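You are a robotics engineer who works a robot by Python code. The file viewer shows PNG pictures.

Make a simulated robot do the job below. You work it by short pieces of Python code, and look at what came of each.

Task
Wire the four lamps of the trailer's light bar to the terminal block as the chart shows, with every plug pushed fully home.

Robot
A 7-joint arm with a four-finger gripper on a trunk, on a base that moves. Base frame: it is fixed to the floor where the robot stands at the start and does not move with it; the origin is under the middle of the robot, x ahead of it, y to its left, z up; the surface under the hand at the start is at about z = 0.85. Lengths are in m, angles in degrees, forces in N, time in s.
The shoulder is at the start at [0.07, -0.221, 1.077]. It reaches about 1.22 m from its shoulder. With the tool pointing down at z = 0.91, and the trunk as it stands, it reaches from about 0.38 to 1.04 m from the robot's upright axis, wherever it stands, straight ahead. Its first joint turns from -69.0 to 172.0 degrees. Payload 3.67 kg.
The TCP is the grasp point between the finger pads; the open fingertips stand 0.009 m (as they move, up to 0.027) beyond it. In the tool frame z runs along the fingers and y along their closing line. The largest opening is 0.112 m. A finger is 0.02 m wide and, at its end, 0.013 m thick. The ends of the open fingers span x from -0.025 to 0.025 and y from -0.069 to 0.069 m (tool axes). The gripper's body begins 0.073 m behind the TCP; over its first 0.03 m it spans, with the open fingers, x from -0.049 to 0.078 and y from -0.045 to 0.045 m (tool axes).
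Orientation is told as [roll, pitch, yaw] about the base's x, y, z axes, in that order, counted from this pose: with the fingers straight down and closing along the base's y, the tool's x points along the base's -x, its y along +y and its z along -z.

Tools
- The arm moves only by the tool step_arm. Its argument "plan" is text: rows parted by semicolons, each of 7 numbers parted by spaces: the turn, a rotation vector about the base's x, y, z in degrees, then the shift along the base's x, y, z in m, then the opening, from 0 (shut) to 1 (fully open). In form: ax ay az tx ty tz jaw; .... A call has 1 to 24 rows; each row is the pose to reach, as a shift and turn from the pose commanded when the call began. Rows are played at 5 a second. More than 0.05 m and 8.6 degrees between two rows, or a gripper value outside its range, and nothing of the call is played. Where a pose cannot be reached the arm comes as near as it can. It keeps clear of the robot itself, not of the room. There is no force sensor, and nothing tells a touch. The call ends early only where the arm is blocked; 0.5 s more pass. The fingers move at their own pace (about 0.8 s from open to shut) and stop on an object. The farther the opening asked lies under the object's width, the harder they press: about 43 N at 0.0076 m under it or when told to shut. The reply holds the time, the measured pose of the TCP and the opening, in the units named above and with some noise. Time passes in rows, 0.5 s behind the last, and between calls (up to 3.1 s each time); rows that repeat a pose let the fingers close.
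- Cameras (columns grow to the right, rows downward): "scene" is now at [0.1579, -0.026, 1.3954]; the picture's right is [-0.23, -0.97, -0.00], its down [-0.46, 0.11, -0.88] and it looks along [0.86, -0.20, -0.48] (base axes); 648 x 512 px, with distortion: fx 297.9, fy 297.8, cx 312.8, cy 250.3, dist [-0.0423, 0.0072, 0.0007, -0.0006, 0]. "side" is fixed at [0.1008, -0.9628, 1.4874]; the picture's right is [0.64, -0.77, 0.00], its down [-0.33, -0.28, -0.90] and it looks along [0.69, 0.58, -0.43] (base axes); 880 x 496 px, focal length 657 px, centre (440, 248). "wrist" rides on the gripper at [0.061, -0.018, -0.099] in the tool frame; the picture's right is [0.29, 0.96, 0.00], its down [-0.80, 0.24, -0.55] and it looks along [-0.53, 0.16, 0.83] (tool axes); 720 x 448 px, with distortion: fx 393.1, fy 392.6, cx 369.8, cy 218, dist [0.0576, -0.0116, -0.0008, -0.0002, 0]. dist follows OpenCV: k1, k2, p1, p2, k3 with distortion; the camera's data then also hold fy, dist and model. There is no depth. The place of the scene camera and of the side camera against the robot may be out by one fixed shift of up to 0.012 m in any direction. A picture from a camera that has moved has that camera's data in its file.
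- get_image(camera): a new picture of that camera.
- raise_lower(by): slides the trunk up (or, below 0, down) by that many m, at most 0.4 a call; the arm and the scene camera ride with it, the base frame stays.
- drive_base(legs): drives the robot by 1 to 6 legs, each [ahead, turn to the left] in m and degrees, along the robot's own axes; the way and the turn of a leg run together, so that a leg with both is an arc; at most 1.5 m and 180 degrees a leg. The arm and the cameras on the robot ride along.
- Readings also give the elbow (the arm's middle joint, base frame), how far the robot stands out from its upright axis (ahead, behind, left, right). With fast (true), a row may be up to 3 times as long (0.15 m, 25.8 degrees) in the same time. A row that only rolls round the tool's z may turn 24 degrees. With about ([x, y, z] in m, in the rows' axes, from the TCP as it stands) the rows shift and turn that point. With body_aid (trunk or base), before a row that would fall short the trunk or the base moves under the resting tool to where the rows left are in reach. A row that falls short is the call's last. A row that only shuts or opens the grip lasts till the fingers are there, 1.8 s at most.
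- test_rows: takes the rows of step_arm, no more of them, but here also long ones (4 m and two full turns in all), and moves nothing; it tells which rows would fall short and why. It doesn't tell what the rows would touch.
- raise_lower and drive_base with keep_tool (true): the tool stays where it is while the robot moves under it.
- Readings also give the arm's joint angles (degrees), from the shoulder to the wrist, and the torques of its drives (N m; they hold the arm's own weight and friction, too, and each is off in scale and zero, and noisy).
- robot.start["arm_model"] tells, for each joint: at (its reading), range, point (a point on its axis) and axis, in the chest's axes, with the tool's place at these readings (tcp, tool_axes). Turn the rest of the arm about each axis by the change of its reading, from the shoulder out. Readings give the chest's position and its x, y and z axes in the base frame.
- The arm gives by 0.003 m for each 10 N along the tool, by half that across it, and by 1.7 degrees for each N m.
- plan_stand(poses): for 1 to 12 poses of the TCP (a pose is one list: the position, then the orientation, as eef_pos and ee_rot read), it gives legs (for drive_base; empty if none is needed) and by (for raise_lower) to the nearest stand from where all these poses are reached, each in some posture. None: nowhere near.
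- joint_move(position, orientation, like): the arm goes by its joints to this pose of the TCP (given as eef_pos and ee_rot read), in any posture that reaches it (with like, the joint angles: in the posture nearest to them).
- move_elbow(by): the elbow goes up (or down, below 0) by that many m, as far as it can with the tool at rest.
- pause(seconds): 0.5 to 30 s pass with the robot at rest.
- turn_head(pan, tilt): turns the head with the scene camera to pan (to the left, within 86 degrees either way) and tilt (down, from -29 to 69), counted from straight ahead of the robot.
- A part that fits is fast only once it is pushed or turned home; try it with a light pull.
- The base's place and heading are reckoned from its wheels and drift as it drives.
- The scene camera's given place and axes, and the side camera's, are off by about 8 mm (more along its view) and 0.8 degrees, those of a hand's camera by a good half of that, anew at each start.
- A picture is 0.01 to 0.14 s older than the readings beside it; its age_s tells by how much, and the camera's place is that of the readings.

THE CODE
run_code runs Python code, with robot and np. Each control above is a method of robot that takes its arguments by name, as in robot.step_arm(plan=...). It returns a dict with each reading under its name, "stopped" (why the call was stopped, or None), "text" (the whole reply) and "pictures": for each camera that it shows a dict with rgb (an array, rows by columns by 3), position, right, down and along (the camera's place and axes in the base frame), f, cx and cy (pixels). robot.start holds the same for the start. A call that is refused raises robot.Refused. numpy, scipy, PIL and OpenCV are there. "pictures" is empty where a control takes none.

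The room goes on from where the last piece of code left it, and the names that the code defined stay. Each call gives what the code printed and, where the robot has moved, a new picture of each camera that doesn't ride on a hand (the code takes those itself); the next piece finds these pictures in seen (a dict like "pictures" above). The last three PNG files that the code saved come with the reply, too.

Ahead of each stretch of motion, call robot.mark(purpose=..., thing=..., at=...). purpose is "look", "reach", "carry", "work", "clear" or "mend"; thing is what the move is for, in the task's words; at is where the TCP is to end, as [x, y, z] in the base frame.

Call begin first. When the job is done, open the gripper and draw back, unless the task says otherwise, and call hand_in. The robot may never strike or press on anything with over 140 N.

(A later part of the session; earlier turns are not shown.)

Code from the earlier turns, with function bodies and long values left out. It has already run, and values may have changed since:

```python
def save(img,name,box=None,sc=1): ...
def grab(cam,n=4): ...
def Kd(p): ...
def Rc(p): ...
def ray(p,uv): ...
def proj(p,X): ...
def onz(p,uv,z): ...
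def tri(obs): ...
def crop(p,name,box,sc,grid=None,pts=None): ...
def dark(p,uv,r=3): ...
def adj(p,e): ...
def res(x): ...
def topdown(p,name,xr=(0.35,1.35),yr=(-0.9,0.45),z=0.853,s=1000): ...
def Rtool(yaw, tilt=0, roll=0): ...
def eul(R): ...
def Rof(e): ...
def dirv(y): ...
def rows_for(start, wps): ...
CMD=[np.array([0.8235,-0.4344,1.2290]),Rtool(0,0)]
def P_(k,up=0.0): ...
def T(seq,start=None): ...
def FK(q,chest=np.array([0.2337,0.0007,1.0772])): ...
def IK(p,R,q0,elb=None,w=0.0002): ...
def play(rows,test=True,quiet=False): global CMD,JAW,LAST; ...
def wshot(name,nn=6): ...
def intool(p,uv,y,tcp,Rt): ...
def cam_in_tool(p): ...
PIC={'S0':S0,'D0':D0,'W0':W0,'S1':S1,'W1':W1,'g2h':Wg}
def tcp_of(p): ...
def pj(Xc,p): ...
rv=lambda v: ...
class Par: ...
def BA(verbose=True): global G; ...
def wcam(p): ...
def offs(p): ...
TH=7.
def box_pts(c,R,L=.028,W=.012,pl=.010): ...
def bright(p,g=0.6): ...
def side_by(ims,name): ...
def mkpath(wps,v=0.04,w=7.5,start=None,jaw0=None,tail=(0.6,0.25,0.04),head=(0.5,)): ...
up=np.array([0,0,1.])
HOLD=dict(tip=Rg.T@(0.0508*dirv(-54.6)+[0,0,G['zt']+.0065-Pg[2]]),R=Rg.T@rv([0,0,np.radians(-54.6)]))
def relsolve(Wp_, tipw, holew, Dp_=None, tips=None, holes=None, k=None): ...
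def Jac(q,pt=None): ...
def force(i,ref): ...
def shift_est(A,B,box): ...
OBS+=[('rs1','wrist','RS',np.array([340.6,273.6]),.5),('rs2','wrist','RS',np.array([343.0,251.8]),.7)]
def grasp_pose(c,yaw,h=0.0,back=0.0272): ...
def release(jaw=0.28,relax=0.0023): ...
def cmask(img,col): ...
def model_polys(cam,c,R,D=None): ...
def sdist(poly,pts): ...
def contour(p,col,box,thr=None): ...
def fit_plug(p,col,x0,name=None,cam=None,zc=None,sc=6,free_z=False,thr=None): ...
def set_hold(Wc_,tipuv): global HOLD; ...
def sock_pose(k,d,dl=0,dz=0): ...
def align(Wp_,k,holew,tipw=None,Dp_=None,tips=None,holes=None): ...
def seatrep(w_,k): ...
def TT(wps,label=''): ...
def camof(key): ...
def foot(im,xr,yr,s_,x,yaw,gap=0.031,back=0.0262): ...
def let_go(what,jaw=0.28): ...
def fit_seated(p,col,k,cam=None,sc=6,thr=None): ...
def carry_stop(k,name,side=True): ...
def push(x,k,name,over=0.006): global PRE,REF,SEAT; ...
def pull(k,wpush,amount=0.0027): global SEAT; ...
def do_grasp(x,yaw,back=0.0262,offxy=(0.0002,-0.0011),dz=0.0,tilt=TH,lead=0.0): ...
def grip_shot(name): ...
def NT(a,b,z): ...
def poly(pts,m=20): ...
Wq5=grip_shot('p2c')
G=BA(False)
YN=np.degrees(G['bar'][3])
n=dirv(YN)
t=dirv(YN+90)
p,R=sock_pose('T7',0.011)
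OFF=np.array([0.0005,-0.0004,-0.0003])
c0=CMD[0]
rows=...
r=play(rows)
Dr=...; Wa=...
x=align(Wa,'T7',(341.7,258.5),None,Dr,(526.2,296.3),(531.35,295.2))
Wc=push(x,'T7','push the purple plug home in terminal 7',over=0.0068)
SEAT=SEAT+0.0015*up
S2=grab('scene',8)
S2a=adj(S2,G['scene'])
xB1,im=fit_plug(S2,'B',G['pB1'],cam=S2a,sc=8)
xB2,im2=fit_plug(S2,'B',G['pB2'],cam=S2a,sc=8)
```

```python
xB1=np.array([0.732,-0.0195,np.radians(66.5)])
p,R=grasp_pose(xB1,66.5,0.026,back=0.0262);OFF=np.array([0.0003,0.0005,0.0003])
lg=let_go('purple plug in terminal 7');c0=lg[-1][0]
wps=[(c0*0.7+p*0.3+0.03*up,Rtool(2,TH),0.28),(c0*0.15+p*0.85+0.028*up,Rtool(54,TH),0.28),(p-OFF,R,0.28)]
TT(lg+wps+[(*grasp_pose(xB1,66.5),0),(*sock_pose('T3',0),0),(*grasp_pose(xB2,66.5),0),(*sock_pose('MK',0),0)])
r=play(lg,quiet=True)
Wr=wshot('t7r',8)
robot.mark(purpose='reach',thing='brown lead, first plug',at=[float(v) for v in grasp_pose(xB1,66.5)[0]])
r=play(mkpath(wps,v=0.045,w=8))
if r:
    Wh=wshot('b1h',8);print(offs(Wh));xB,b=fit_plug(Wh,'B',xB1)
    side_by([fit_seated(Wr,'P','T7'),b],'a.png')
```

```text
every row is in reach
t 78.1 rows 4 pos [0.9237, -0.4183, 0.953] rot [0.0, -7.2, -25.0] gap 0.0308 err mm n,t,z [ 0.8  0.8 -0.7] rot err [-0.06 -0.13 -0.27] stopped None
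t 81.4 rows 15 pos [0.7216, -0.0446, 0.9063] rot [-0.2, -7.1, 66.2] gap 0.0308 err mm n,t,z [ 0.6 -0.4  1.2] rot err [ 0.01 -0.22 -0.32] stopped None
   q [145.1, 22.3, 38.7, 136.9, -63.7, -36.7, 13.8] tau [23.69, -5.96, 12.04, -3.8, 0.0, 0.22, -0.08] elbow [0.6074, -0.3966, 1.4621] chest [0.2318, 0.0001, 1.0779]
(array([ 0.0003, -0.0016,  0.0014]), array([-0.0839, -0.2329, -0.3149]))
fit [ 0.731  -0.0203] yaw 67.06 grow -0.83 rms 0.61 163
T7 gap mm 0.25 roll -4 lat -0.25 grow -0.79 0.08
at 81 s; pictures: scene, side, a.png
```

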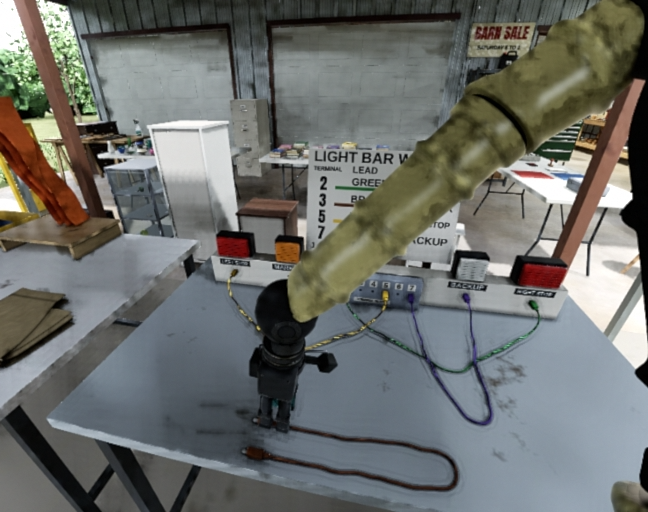

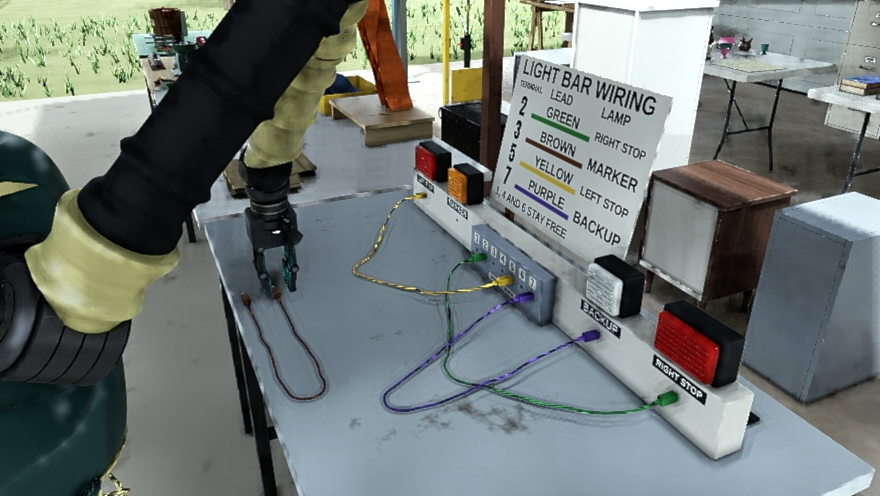

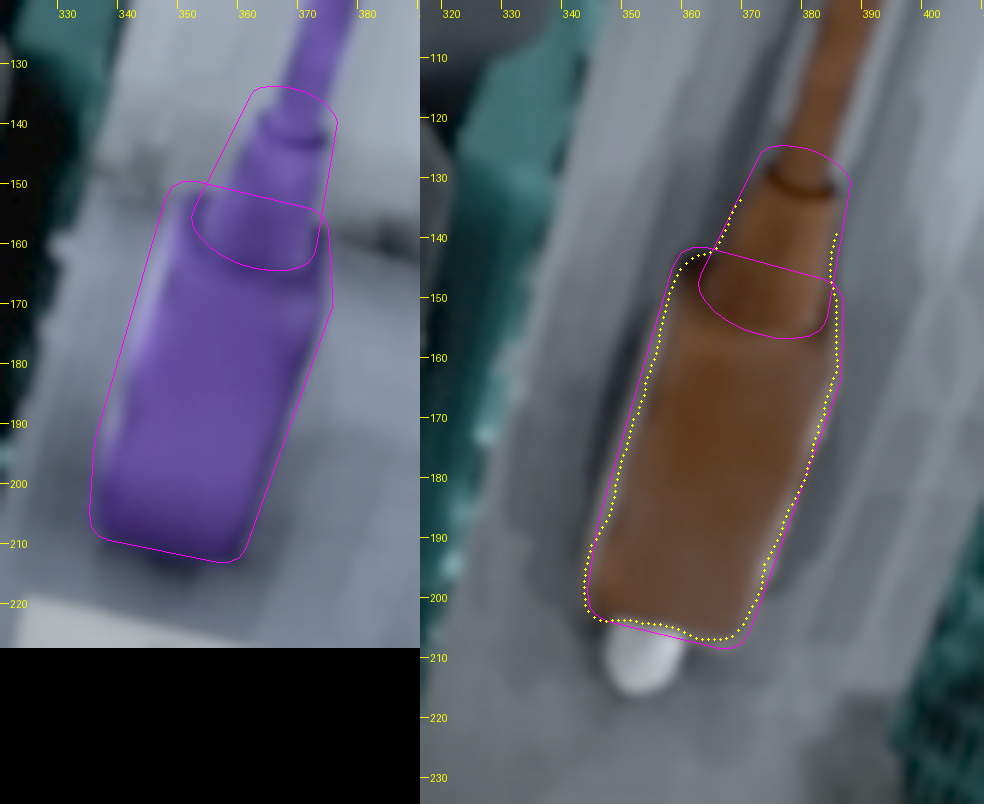

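```python
r=do_grasp(xB,67.0,back=0.0264,offxy=(0.0003,-0.0008),dz=-0.0003)
Wq6=grip_shot('b1c')
S2=grab('scene',6);S2a=adj(S2,G['scene']);D=grab('side',6);Da=adj(D,G['side'])
side_by([crop(S2,None,(325,275,405,345),9,10),crop(D,None,(430,240,530,320),8,10)],'b.png')
```

```text
t 82.8 rows 4 pos [0.7206, -0.0432, 0.8813] rot [-0.2, -7.1, 66.5] gap 0.0133 err mm n,t,z [-0.1  0.6  2.4] rot err [ 0.01 -0.22 -0.52] stopped None
   q [143.5, 19.8, 36.6, 137.2, -67.0, -33.0, 16.0] tau [24.44, -4.68, 10.74, -3.19, -0.08, 0.18, -0.02] elbow [0.623, -0.3763, 1.4592] chest [0.2317, 0.0005, 1.0779]
(array([0.0003, 0.0001, 0.0014]), array([-0.05  , -0.0982, -0.4431])) [ 0.7207 -0.0437  0.8803]
at 83 s; pictures: scene, side, a.png, b.png
```

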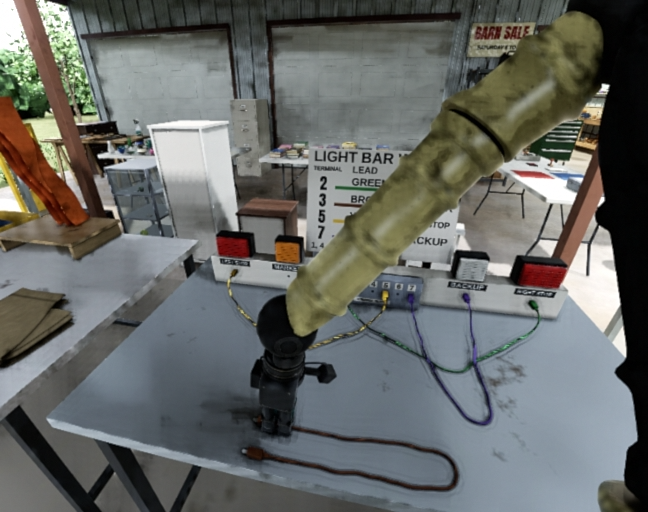

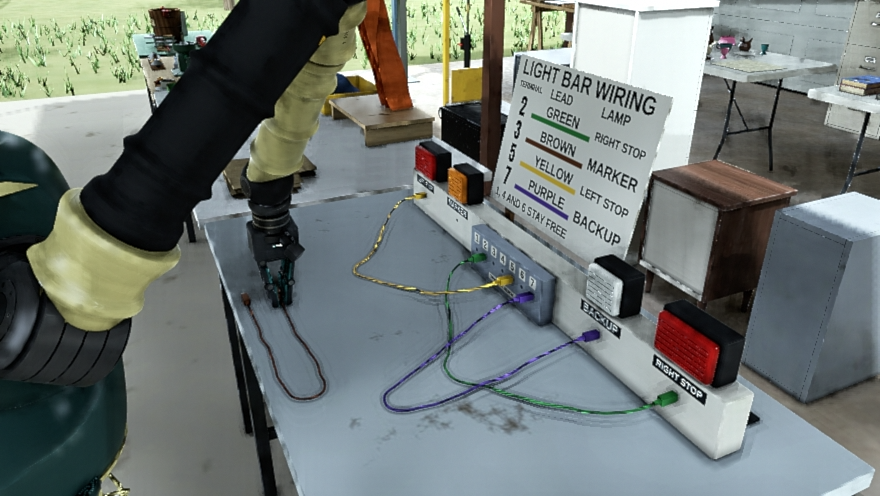

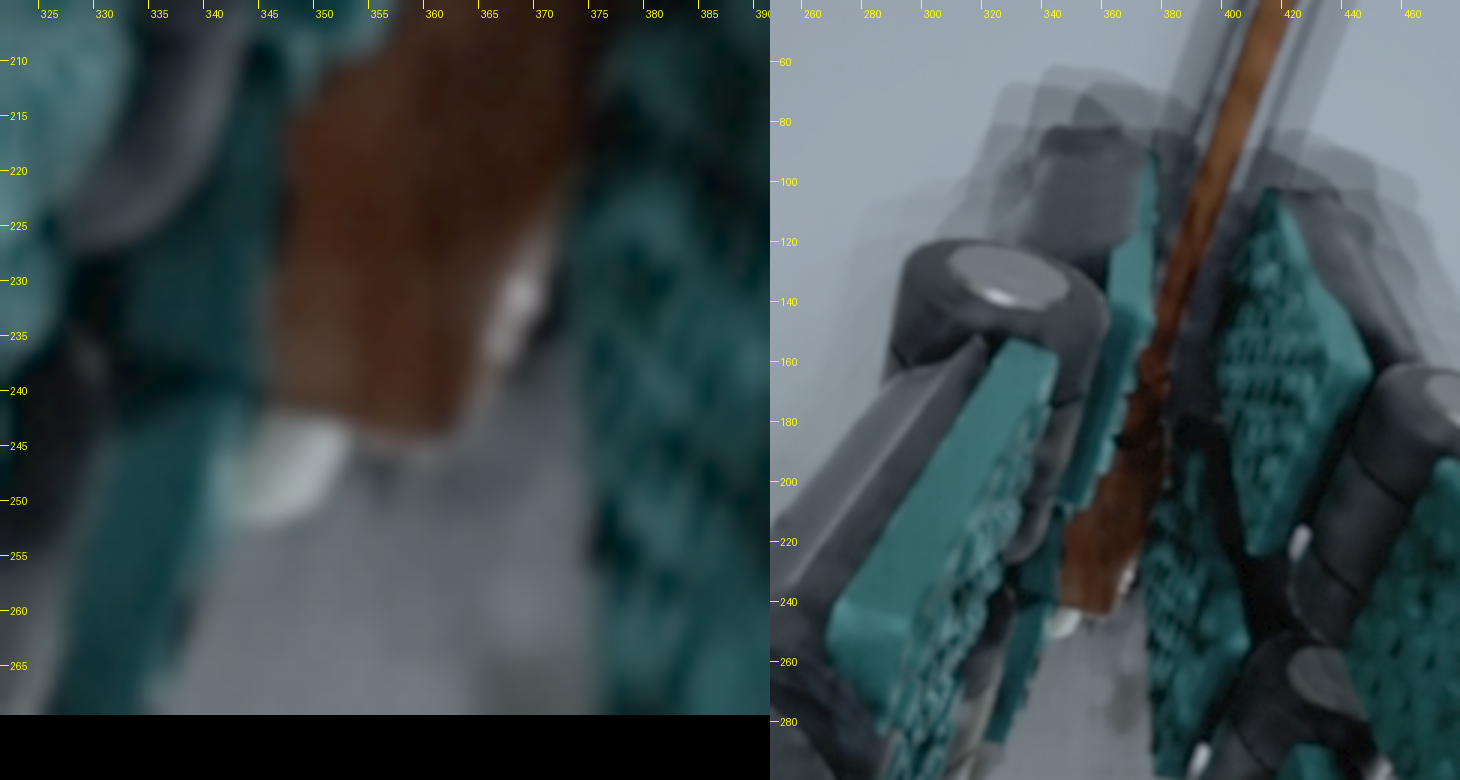

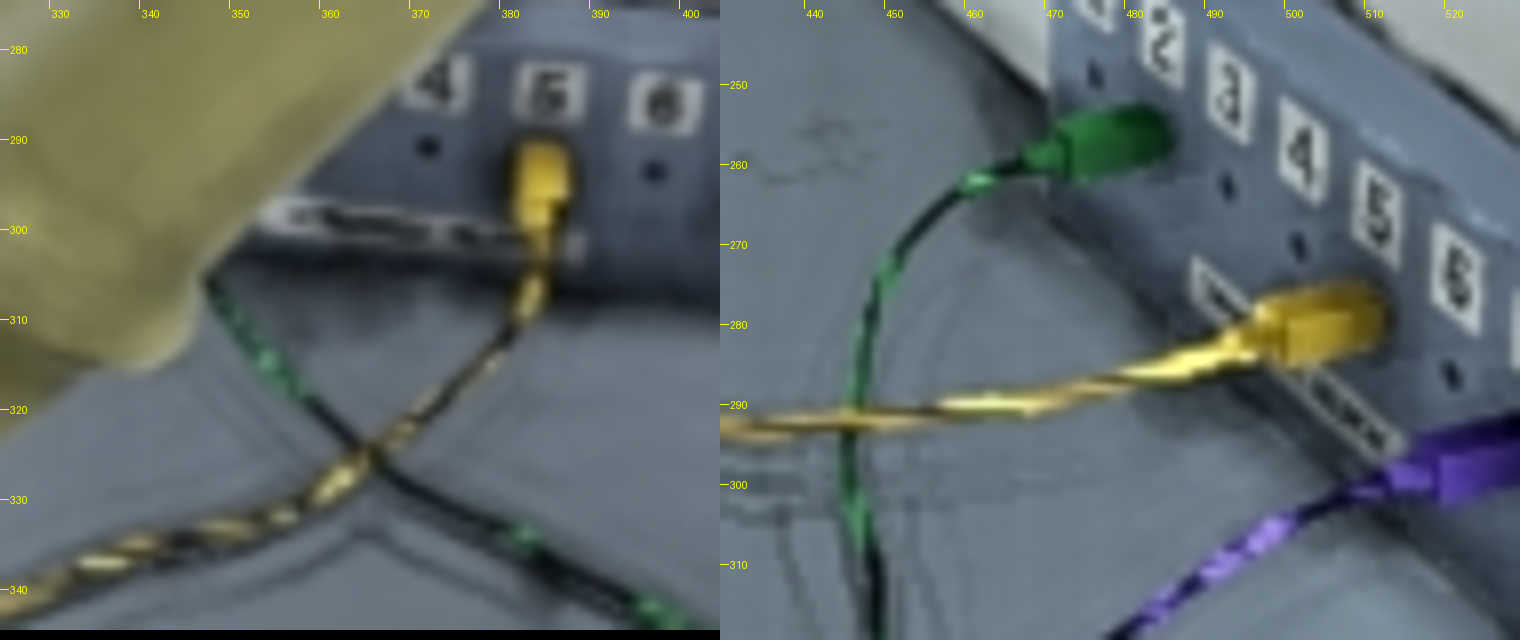

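```python
sg=poly([(468,259.5),(461.5,262),(455,266.5),(450.5,273),(447.5,283),(446,293),(446.5,304),(448,315),(449,330)])
for uv in [(347.7,306),(351,311.5),(354,315),(359,319.5),(365,325),(372,330)]:
    rs=[tri([(S2a,uv),(Da,q)]) for q in sg];i=int(np.argmin([r_[1][0] for r_ in rs]));X=rs[i][0];print(uv,sg[i].round(0),round(X@n,3),round(X@t,3),round(X[2],3),rs[i][1])
set_hold(Wq6,(345.1,246.6))
p,R=sock_pose('T3',0.011);print(p@n,p@t,p[2],G['sock']['T2']@t)
```

```text
(347.7, 306) [454. 267.] 0.993 0.168 0.893 [0.0, 0.0]
(351, 311.5) [450. 274.] 0.979 0.158 0.887 [0.0001, 0.0001]
(354, 315) [449. 278.] 0.972 0.15 0.883 [0.0001, 0.0001]
(359, 319.5) [447. 285.] 0.962 0.136 0.878 [0.0001, 0.0001]
(365, 325) [446. 293.] 0.952 0.12 0.872 [0.0, 0.0]
(372, 330) [446. 301.] 0.944 0.102 0.866 [0.0001, 0.0001]
hold {'tip': array([-0.045 , -0.0001,  0.0303]), 'tilt': np.float64(6.992768768907365), 'uv': array([345.1, 246.6]), 'zg': np.float64(0.8803259153824966)}
1.002768883470204 0.14119746895694504 0.9241178977378379 0.17513773910947555
at 83 s; pictures: none, as the robot has not moved
```

```python
OFF=np.array([0.0003,0.0,0.0002]);c0=CMD[0]
robot.mark(purpose='carry',thing='brown plug to terminal 3',at=[float(v) for v in sock_pose('T3',0)[0]])
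rows=mkpath([(c0+0.05*up-0.004*t+0.01*n,Rtool(62,TH),0),(NT(0.82,0.2,1.0),Rtool(20,TH),0),(NT(0.94,0.148,0.97),Rtool(-15,TH),0),(p-OFF-0.02*n+0.013*up,Rtool(YN+0.5,HOLD['tilt']),0),(p-OFF-0.006*n+0.002*up,R,0),(p-OFF,R,0)],v=0.042,w=7.8)
r=play(rows)
if r: Wa,Dr=carry_stop('T3','t3a');crop(bright(Wa),'b.png',(230,40,560,330),4,20)
```

```text
t 86.4 rows 16 pos [0.9713, -0.2907, 0.9248] rot [0.2, -6.9, -24.8] gap 0.0133 err mm n,t,z [1.3 1.1 0.9] rot err [ 0.22  0.   -0.05] stopped None
   q [145.6, 23.0, 12.6, 107.7, -45.0, -42.1, 55.7] tau [30.2, -14.33, 10.31, -7.23, -0.24, 0.14, -0.08] elbow [0.6045, -0.4193, 1.4537] chest [0.2316, 0.0005, 1.0777]
(array([0.0016, 0.0003, 0.0003]), array([ 0.1784,  0.0575, -0.1366]))
[[338.193 261.217]
 [345.1   246.6  ]] [[493.0386 263.0463]
 [488.262  263.9367]]
at 86 s; pictures: scene, side, a.png, b.png
```

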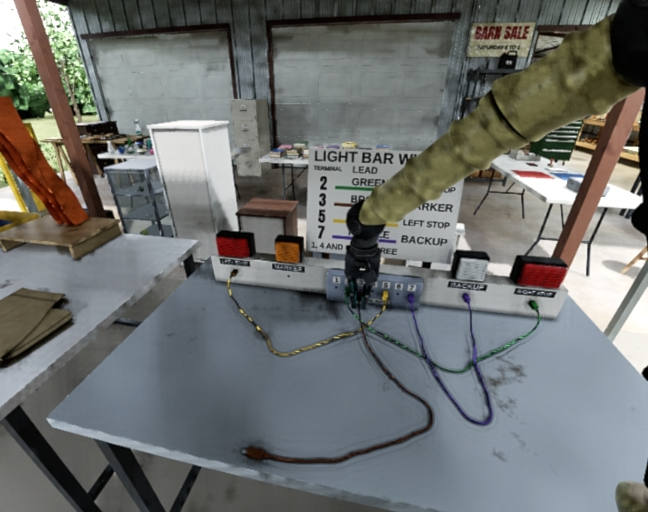

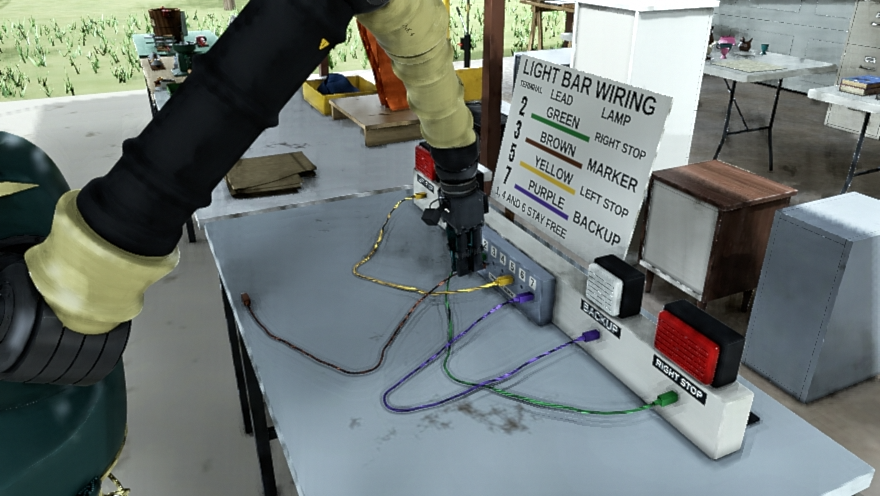

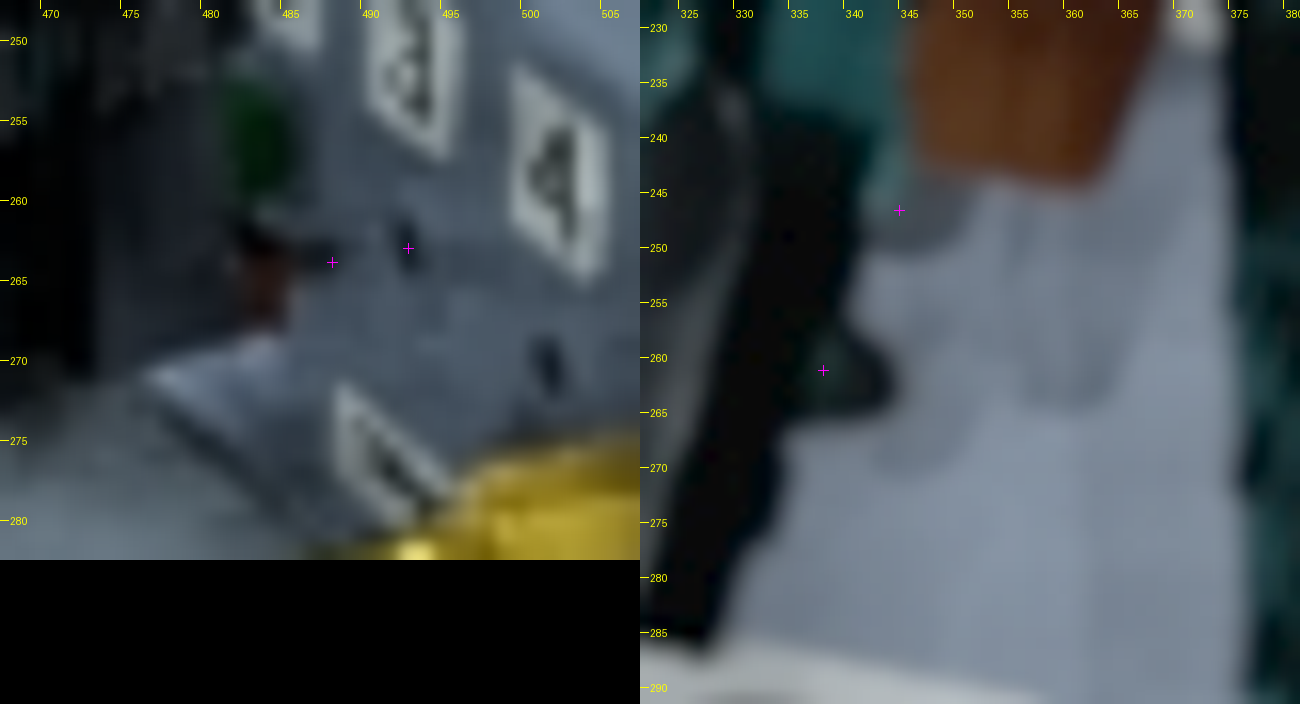

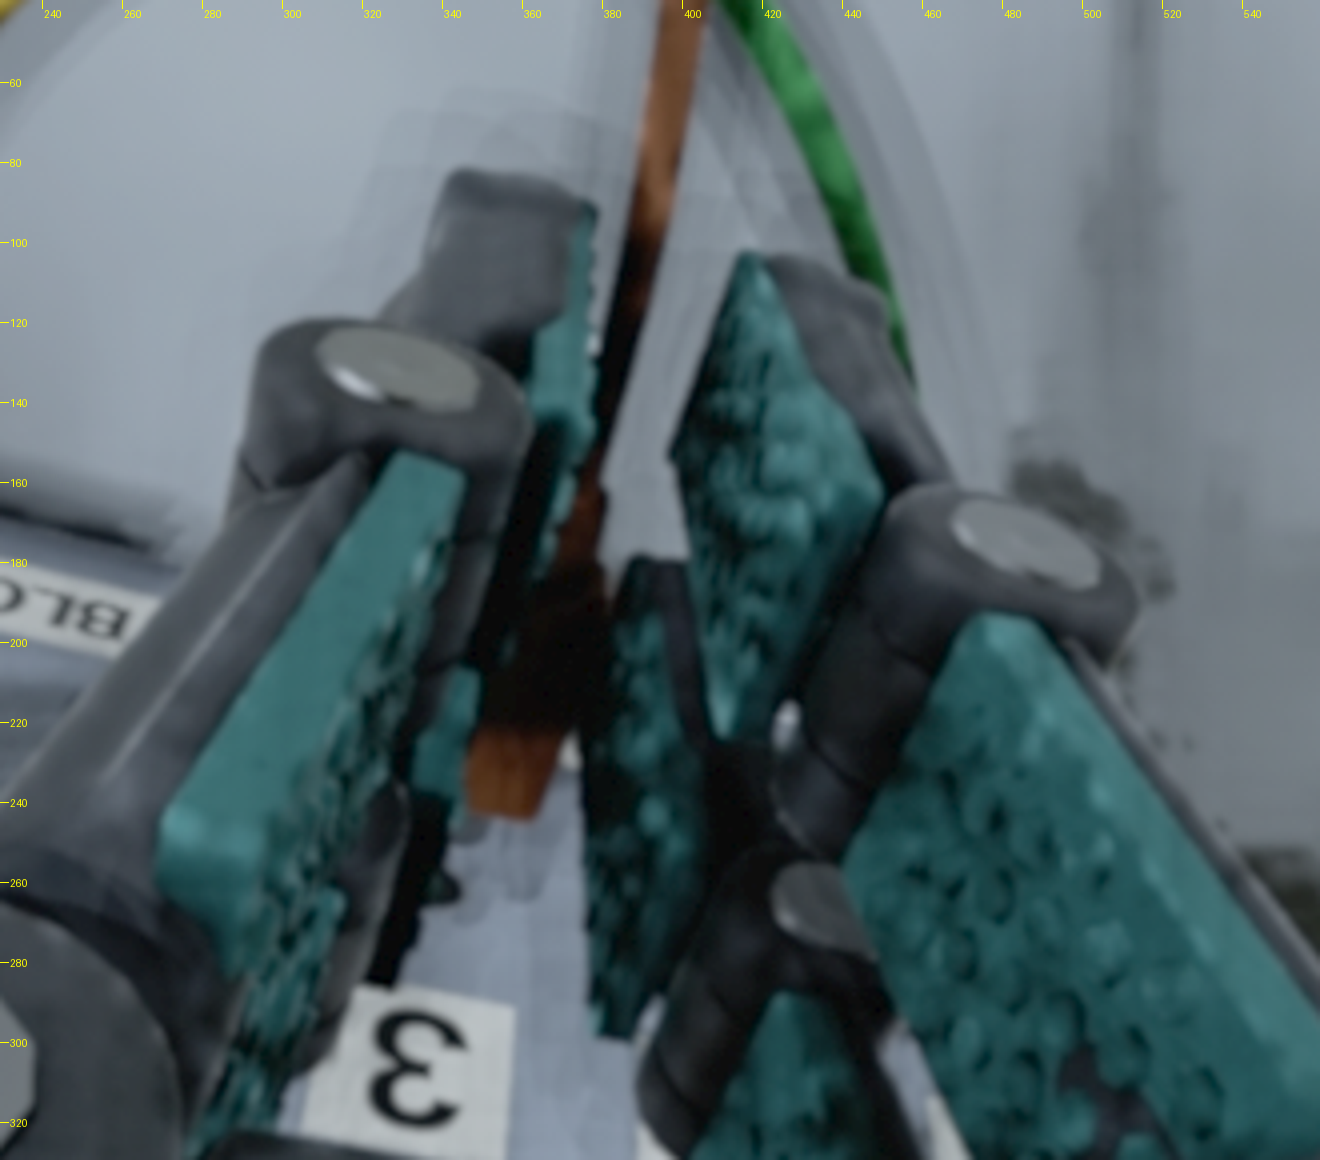

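```python
x=align(Wa,'T3',(338.2,260.6),(345.3,246.2),Dr,(487.8,263.7),(493.0,263.0))
PIC['t3a']=Wa;OBS.append(('t3a','wrist','T3',np.array([338.2,260.6]),.7))
Wc=push(x,'T3','push the brown plug home in terminal 3',over=0.0068)
```

```text
prior [10.03 -0.75  0.04] -> hole minus tip centre (n,t,z) mm [10.29 -0.85 -0.26] res [ 0.3 -0.  -0.4 -0.1  0.1 -0.7 -0.1]
t 87.9 rows 7 pos [0.9876, -0.2995, 0.9255] rot [0.1, -6.0, -24.8] gap 0.0133 err mm n,t,z [-5.   0.8  1.8] rot err [ 0.51  0.86 -0.06] stopped None
   q [143.9, 23.9, 13.5, 104.4, -44.1, -44.4, 53.5] tau [33.37, -14.04, 7.6, -15.1, -3.05, 2.13, -0.03] elbow [0.6132, -0.4268, 1.4422] chest [0.2324, 0.0019, 1.0751]
force [16.5 -2.1  0. ]
socket minus tip centre [-8.2  0.3  0.3] (seated: -7.5)
at 88 s; pictures: scene, side, a.png
```

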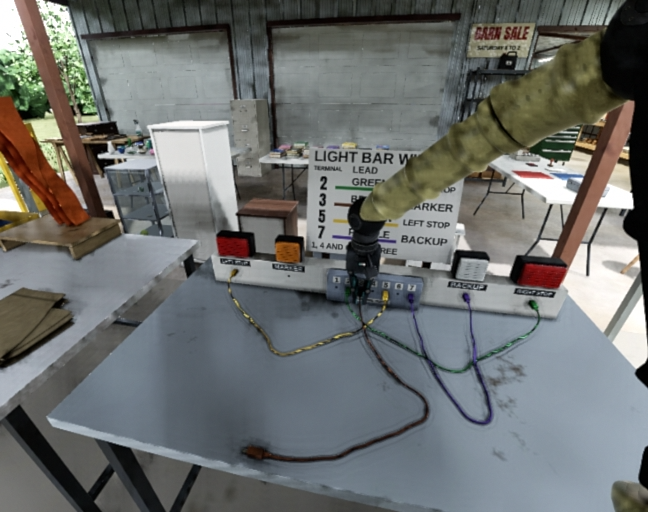

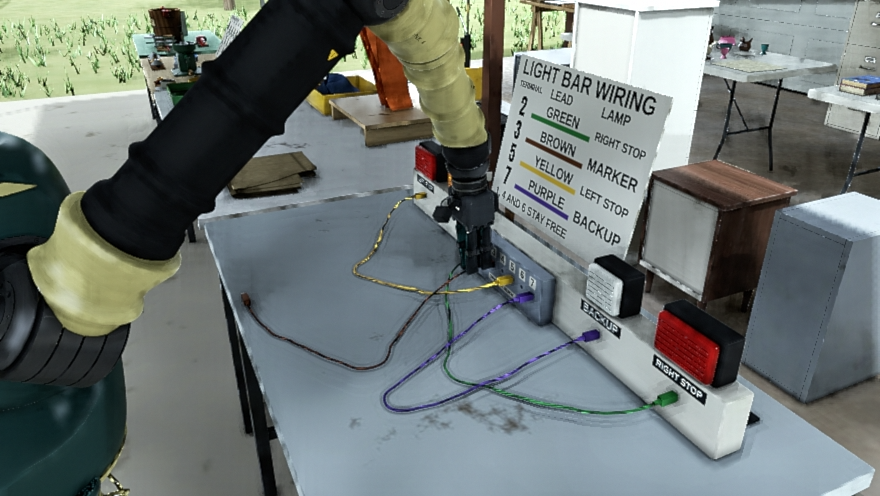

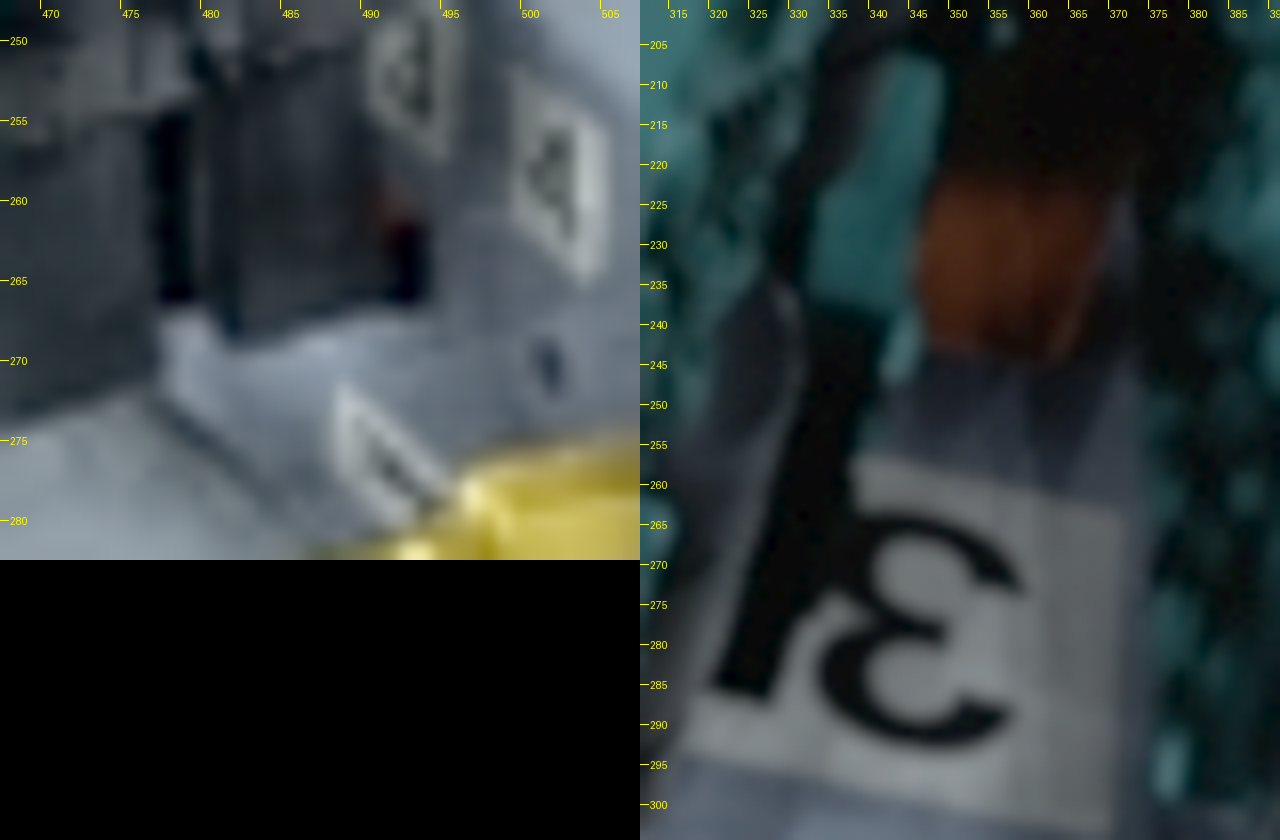

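```python
SEAT=SEAT+0.0005*up
Wf=pull('T3',Wc,0.0026)
S2=grab('scene',8);S2a=adj(S2,G['scene'])
xB2,im2=fit_plug(S2,'B',xB2,cam=S2a,sc=10);im2.save('b.png')
```

```text
t 88.6 rows 3 pos [0.9872, -0.2995, 0.925] rot [0.3, -6.9, -24.7] gap 0.0133 err mm n,t,z [3.2 0.6 0.8] rot err [ 0.31 -0.04  0.06] stopped None
   q [144.4, 23.6, 13.0, 105.2, -44.6, -43.3, 54.0] tau [32.08, -14.6, 9.74, -5.77, 0.27, -1.04, 0.03] elbow [0.6118, -0.4192, 1.4458] chest [0.2335, 0.0005, 1.0759]
force [-5.5 -2.8  4. ]
socket minus tip centre [-8.4 -0.3 -0.3] (seated: -7.5)
face shift px (array([-0.09,  0.64]), 0.994) plug shift (array([ 0.48, -0.2 ]), 0.981)
fit [0.6807 0.0018] yaw 66.42 grow 0.01 rms 0.3 48
at 89 s; pictures: scene, side, a.png, b.png
```

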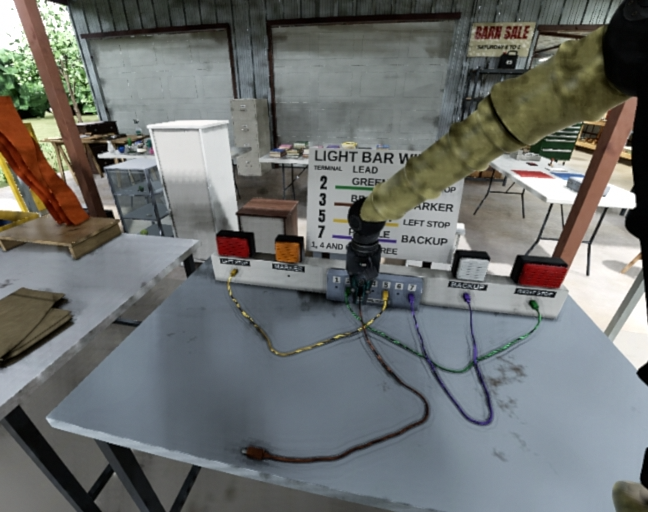

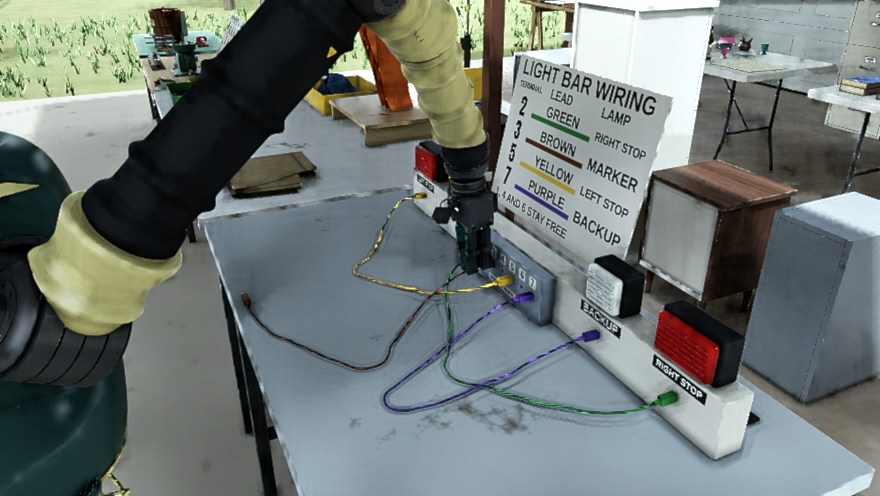

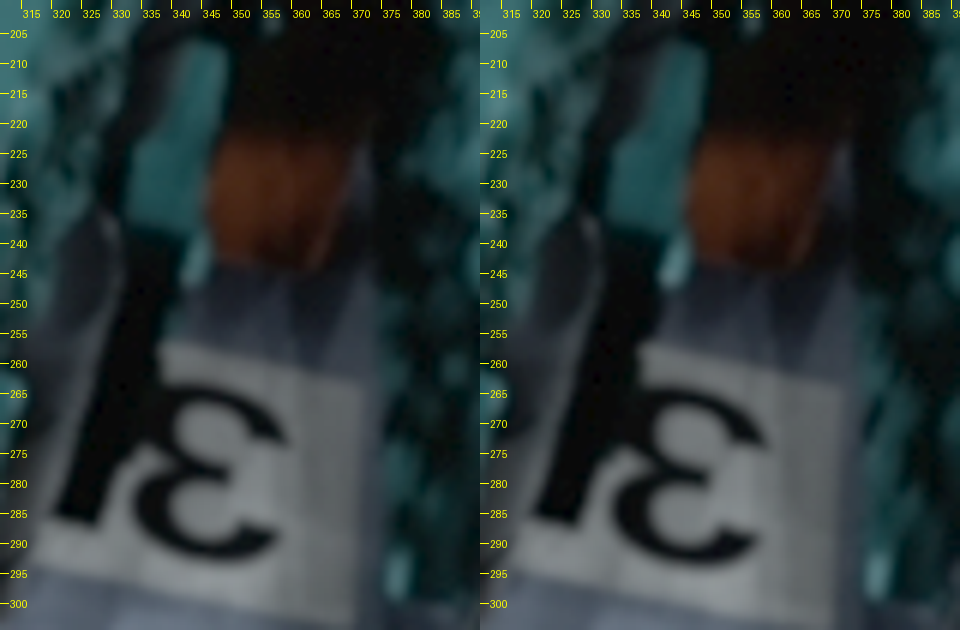

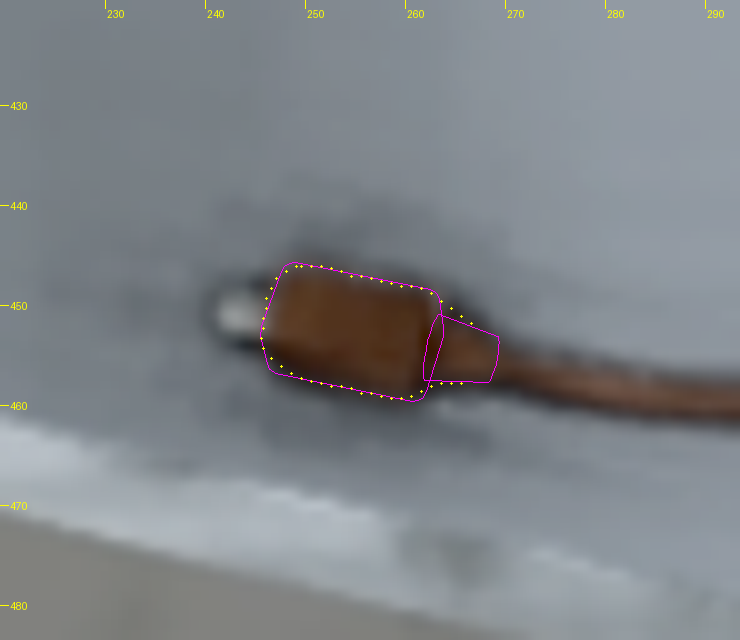

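```python
p0=SEAT.copy();robot.mark(purpose='clear',thing='brown plug in terminal 3',at=[float(v) for v in p0+0.03*up-0.01*n])
lg=[(p0,CMD[1],0.185),(p0+0.001*up,CMD[1],0.185),(p0+0.014*up-0.002*n,CMD[1],0.185),(p0+0.03*up-0.01*n,CMD[1],0.2)]
p,R=grasp_pose(xB2,66.5,0.026,back=0.0262);OFF=np.array([0.0003,-0.0005,0.0008]);c0=lg[-1][0]
wps=[(c0*0.7+p*0.3+0.03*up,Rtool(2,TH),0.28),(c0*0.15+p*0.85+0.028*up,Rtool(54,TH),0.28),(p-OFF,R,0.28)]
TT(lg+wps+[(*grasp_pose(xB2,66.5),0),(*sock_pose('MK',0),0)])
r=play(lg,quiet=True)
Wr=wshot('t3r',8)
robot.mark(purpose='reach',thing='brown lead, second plug',at=[float(v) for v in grasp_pose(xB2,66.5)[0]])
r=play(mkpath(wps,v=0.045,w=8))
if r:
    Wh=wshot('b2h',8);print(offs(Wh));xB,b=fit_plug(Wh,'B',xB2)
    side_by([crop(bright(Wr),None,(300,100,480,290),5,10),b],'a.png')
```

```text
every row is in reach
t 90.0 rows 4 pos [0.9786, -0.2951, 0.9549] rot [-0.3, -7.0, -24.7] gap 0.0247 err mm n,t,z [0.8 1.  0.7] rot err [-0.27  0.12 -0.01] stopped None
t 93.3 rows 15 pos [0.6697, -0.0221, 0.9055] rot [-0.2, -7.1, 66.2] gap 0.0308 err mm n,t,z [-0.1 -0.4  0.9] rot err [ 0.01 -0.22 -0.32] stopped None
   q [147.9, 17.7, 40.6, 141.8, -64.6, -32.0, 21.6] tau [21.47, -2.29, 9.45, -4.15, 0.04, 0.12, -0.05] elbow [0.5929, -0.3586, 1.4856] chest [0.2335, 0.0006, 1.077]
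(array([-0.0001, -0.0002,  0.0005]), array([-0.0318, -0.2574, -0.351 ]))
fit [0.679  0.0031] yaw 66.85 grow -0.75 rms 0.47 166
at 93 s; pictures: scene, side, a.png
```

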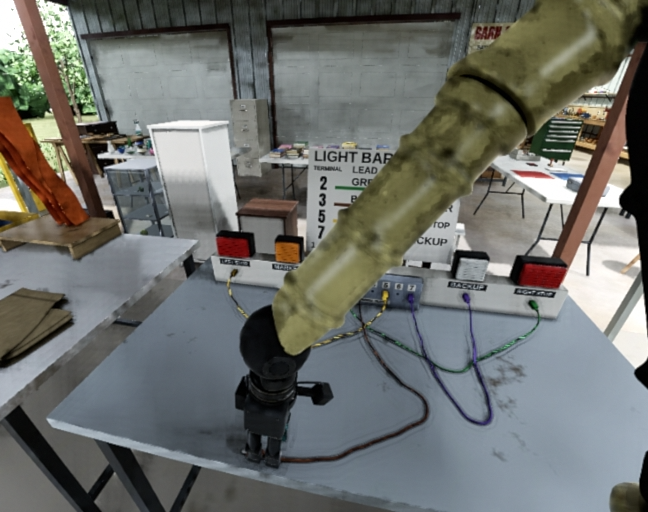

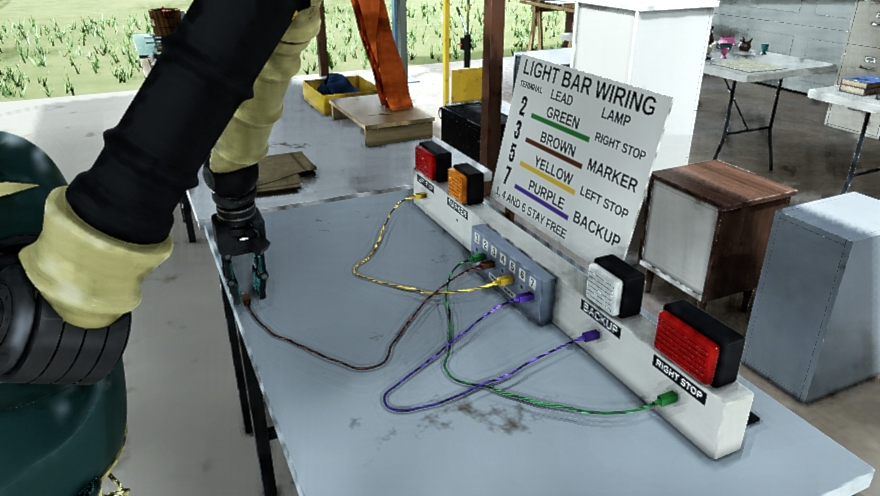

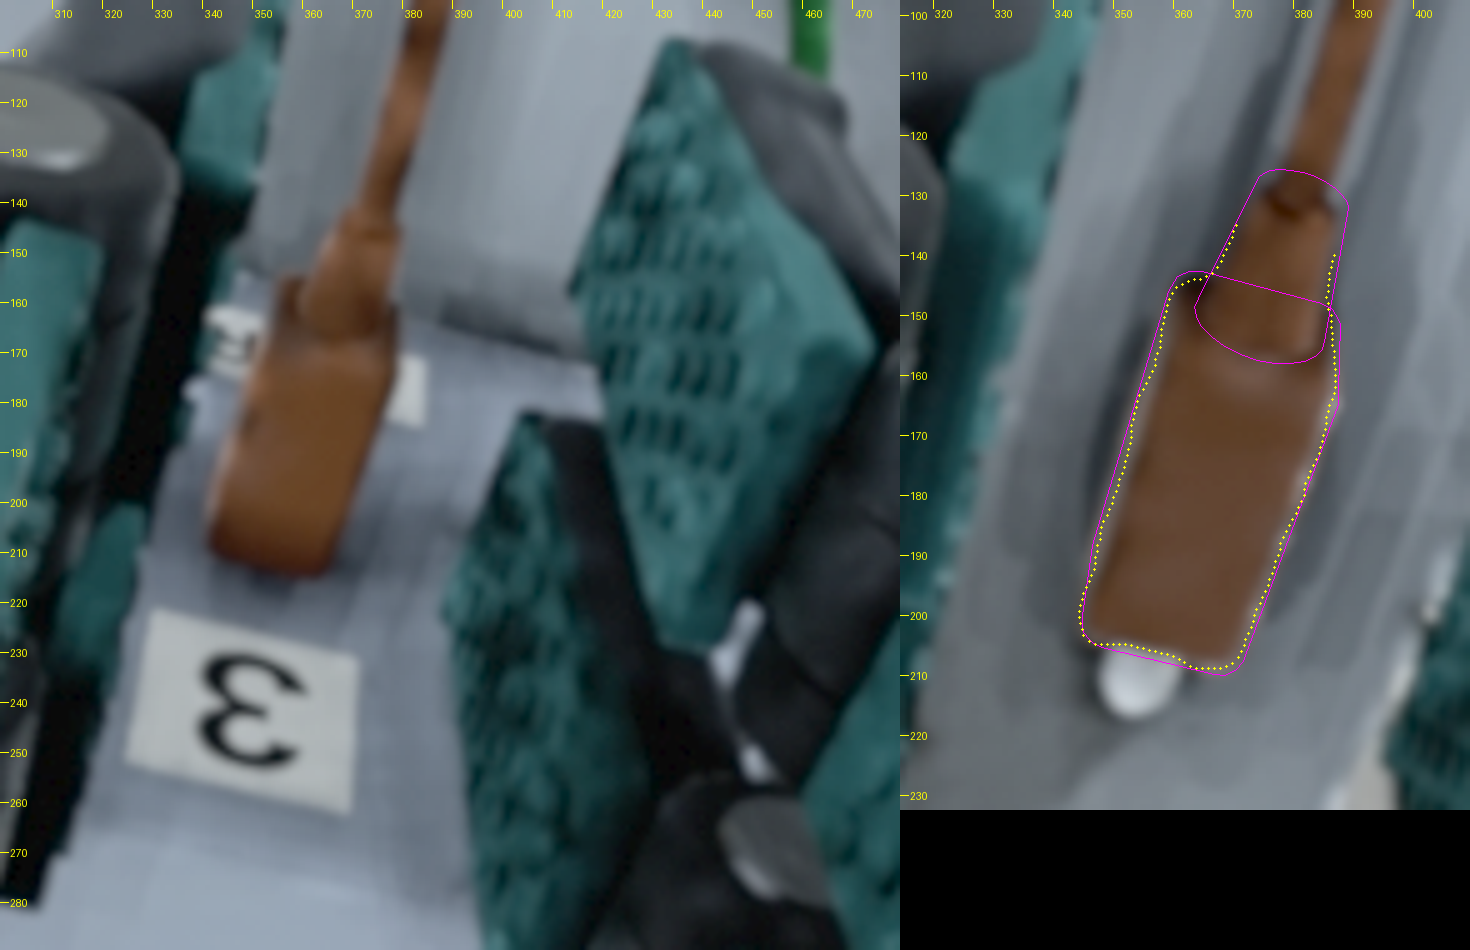

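```python
r=do_grasp(xB,67.1,back=0.0266,offxy=(0.0,-0.0002),dz=-0.0002)
Wq7=grip_shot('b2c')
```

```text
t 94.7 rows 4 pos [0.6678, -0.022, 0.8788] rot [-0.1, -7.1, 67.0] gap 0.0131 err mm n,t,z [-0.5 -1.  -0.2] rot err [ 0.05 -0.13 -0.11] stopped None
   q [145.8, 15.2, 38.8, 142.1, -69.4, -28.8, 24.8] tau [22.64, -1.97, 8.74, -2.87, -0.18, 0.15, 0.0] elbow [0.6097, -0.3326, 1.4816] chest [0.2333, 0.0007, 1.0771]
(array([-0.0009, -0.0006,  0.0003]), array([ 0.0132, -0.1095, -0.0944])) [ 0.6677 -0.0219  0.8793]
at 95 s; pictures: scene, side, a.png
```

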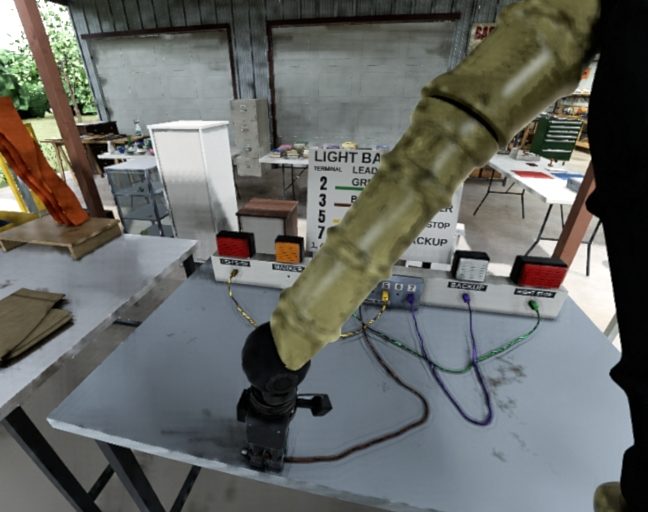

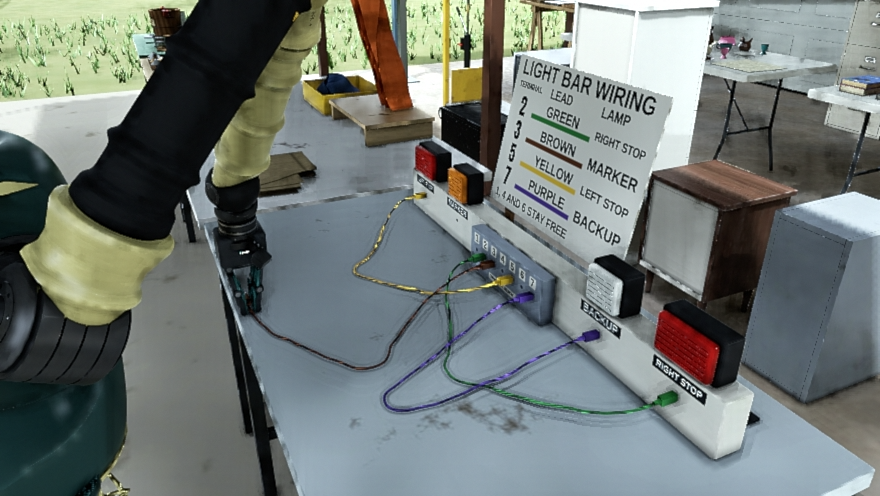

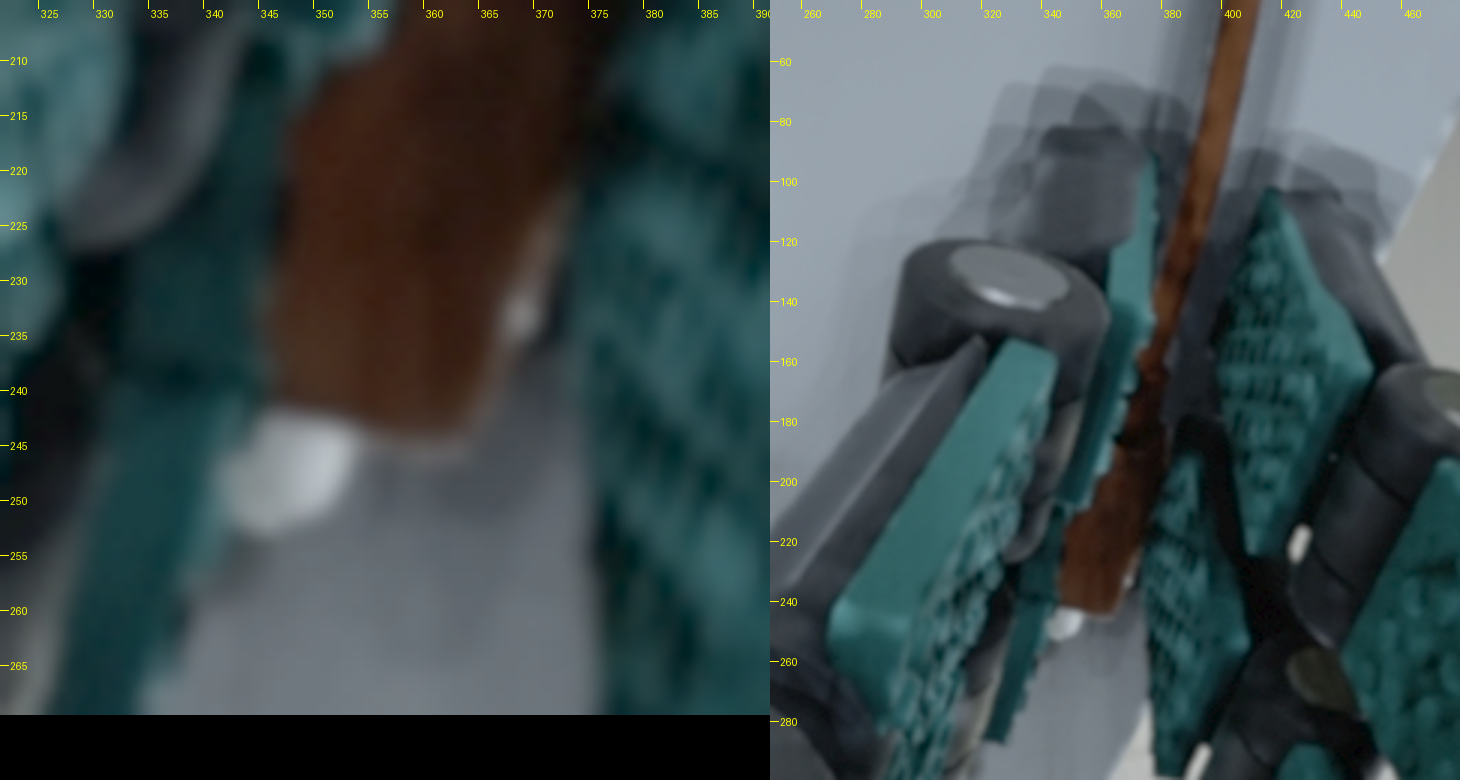

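```python
G=BA(False);YN=np.degrees(G['bar'][3]);n=dirv(YN);t=dirv(YN+90)
DZ=0.0445;set_hold(Wq7,(346.2,246.8))
p,R=sock_pose('MK',0.011);OFF=np.array([0.0005,0.0,0.0004]);c0=CMD[0];print(c0@n,c0@t,p@n,p@t,p[2])
robot.mark(purpose='carry',thing='brown plug to the MARKER socket',at=[float(v) for v in sock_pose('MK',0)[0]])
rows=mkpath([(c0+0.045*up+0.002*t+0.012*n,Rtool(62,TH),0),(NT(0.80,0.31,0.99),Rtool(20,TH),0),(NT(0.96,0.35,0.96),Rtool(-15,TH),0),(p-OFF-0.022*n+0.008*up,Rtool(YN+0.5,HOLD['tilt']),0),(p-OFF-0.007*n+0.001*up,R,0),(p-OFF,R,0)],v=0.042,w=7.8)
r=play(rows)
if r: Wa,Dr=carry_stop('MK','mka')
```

```text
hold {'tip': array([-0.0448,  0.0004,  0.0301]), 'tilt': np.float64(7.054840499476162), 'uv': array([346.2, 246.8]), 'zg': np.float64(0.8793176551065938)}
0.6162530467504911 0.260377504164169 1.0328553151599285 0.35699677304342187 0.9237579847525091
t 98.4 rows 16 pos [1.0877, -0.1067, 0.9243] rot [-0.1, -7.1, -24.8] gap 0.0131 err mm n,t,z [0.2 1.2 0.9] rot err [-0.11  0.   -0.09] stopped None
   q [133.1, 8.0, 23.9, 87.7, -36.2, -49.2, 59.1] tau [37.98, -1.44, 9.24, -9.02, -0.09, 0.06, -0.09] elbow [0.702, -0.2808, 1.4095] chest [0.2334, 0.0008, 1.077]
(array([0.0007, 0.0003, 0.0007]), array([-0.0693,  0.0653, -0.1057]))
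[[339.8996 262.3558]
 [346.2    246.8   ]] [[456.7183 219.7765]
 [452.2051 220.4613]]
at 98 s; pictures: scene, side, a.png
```

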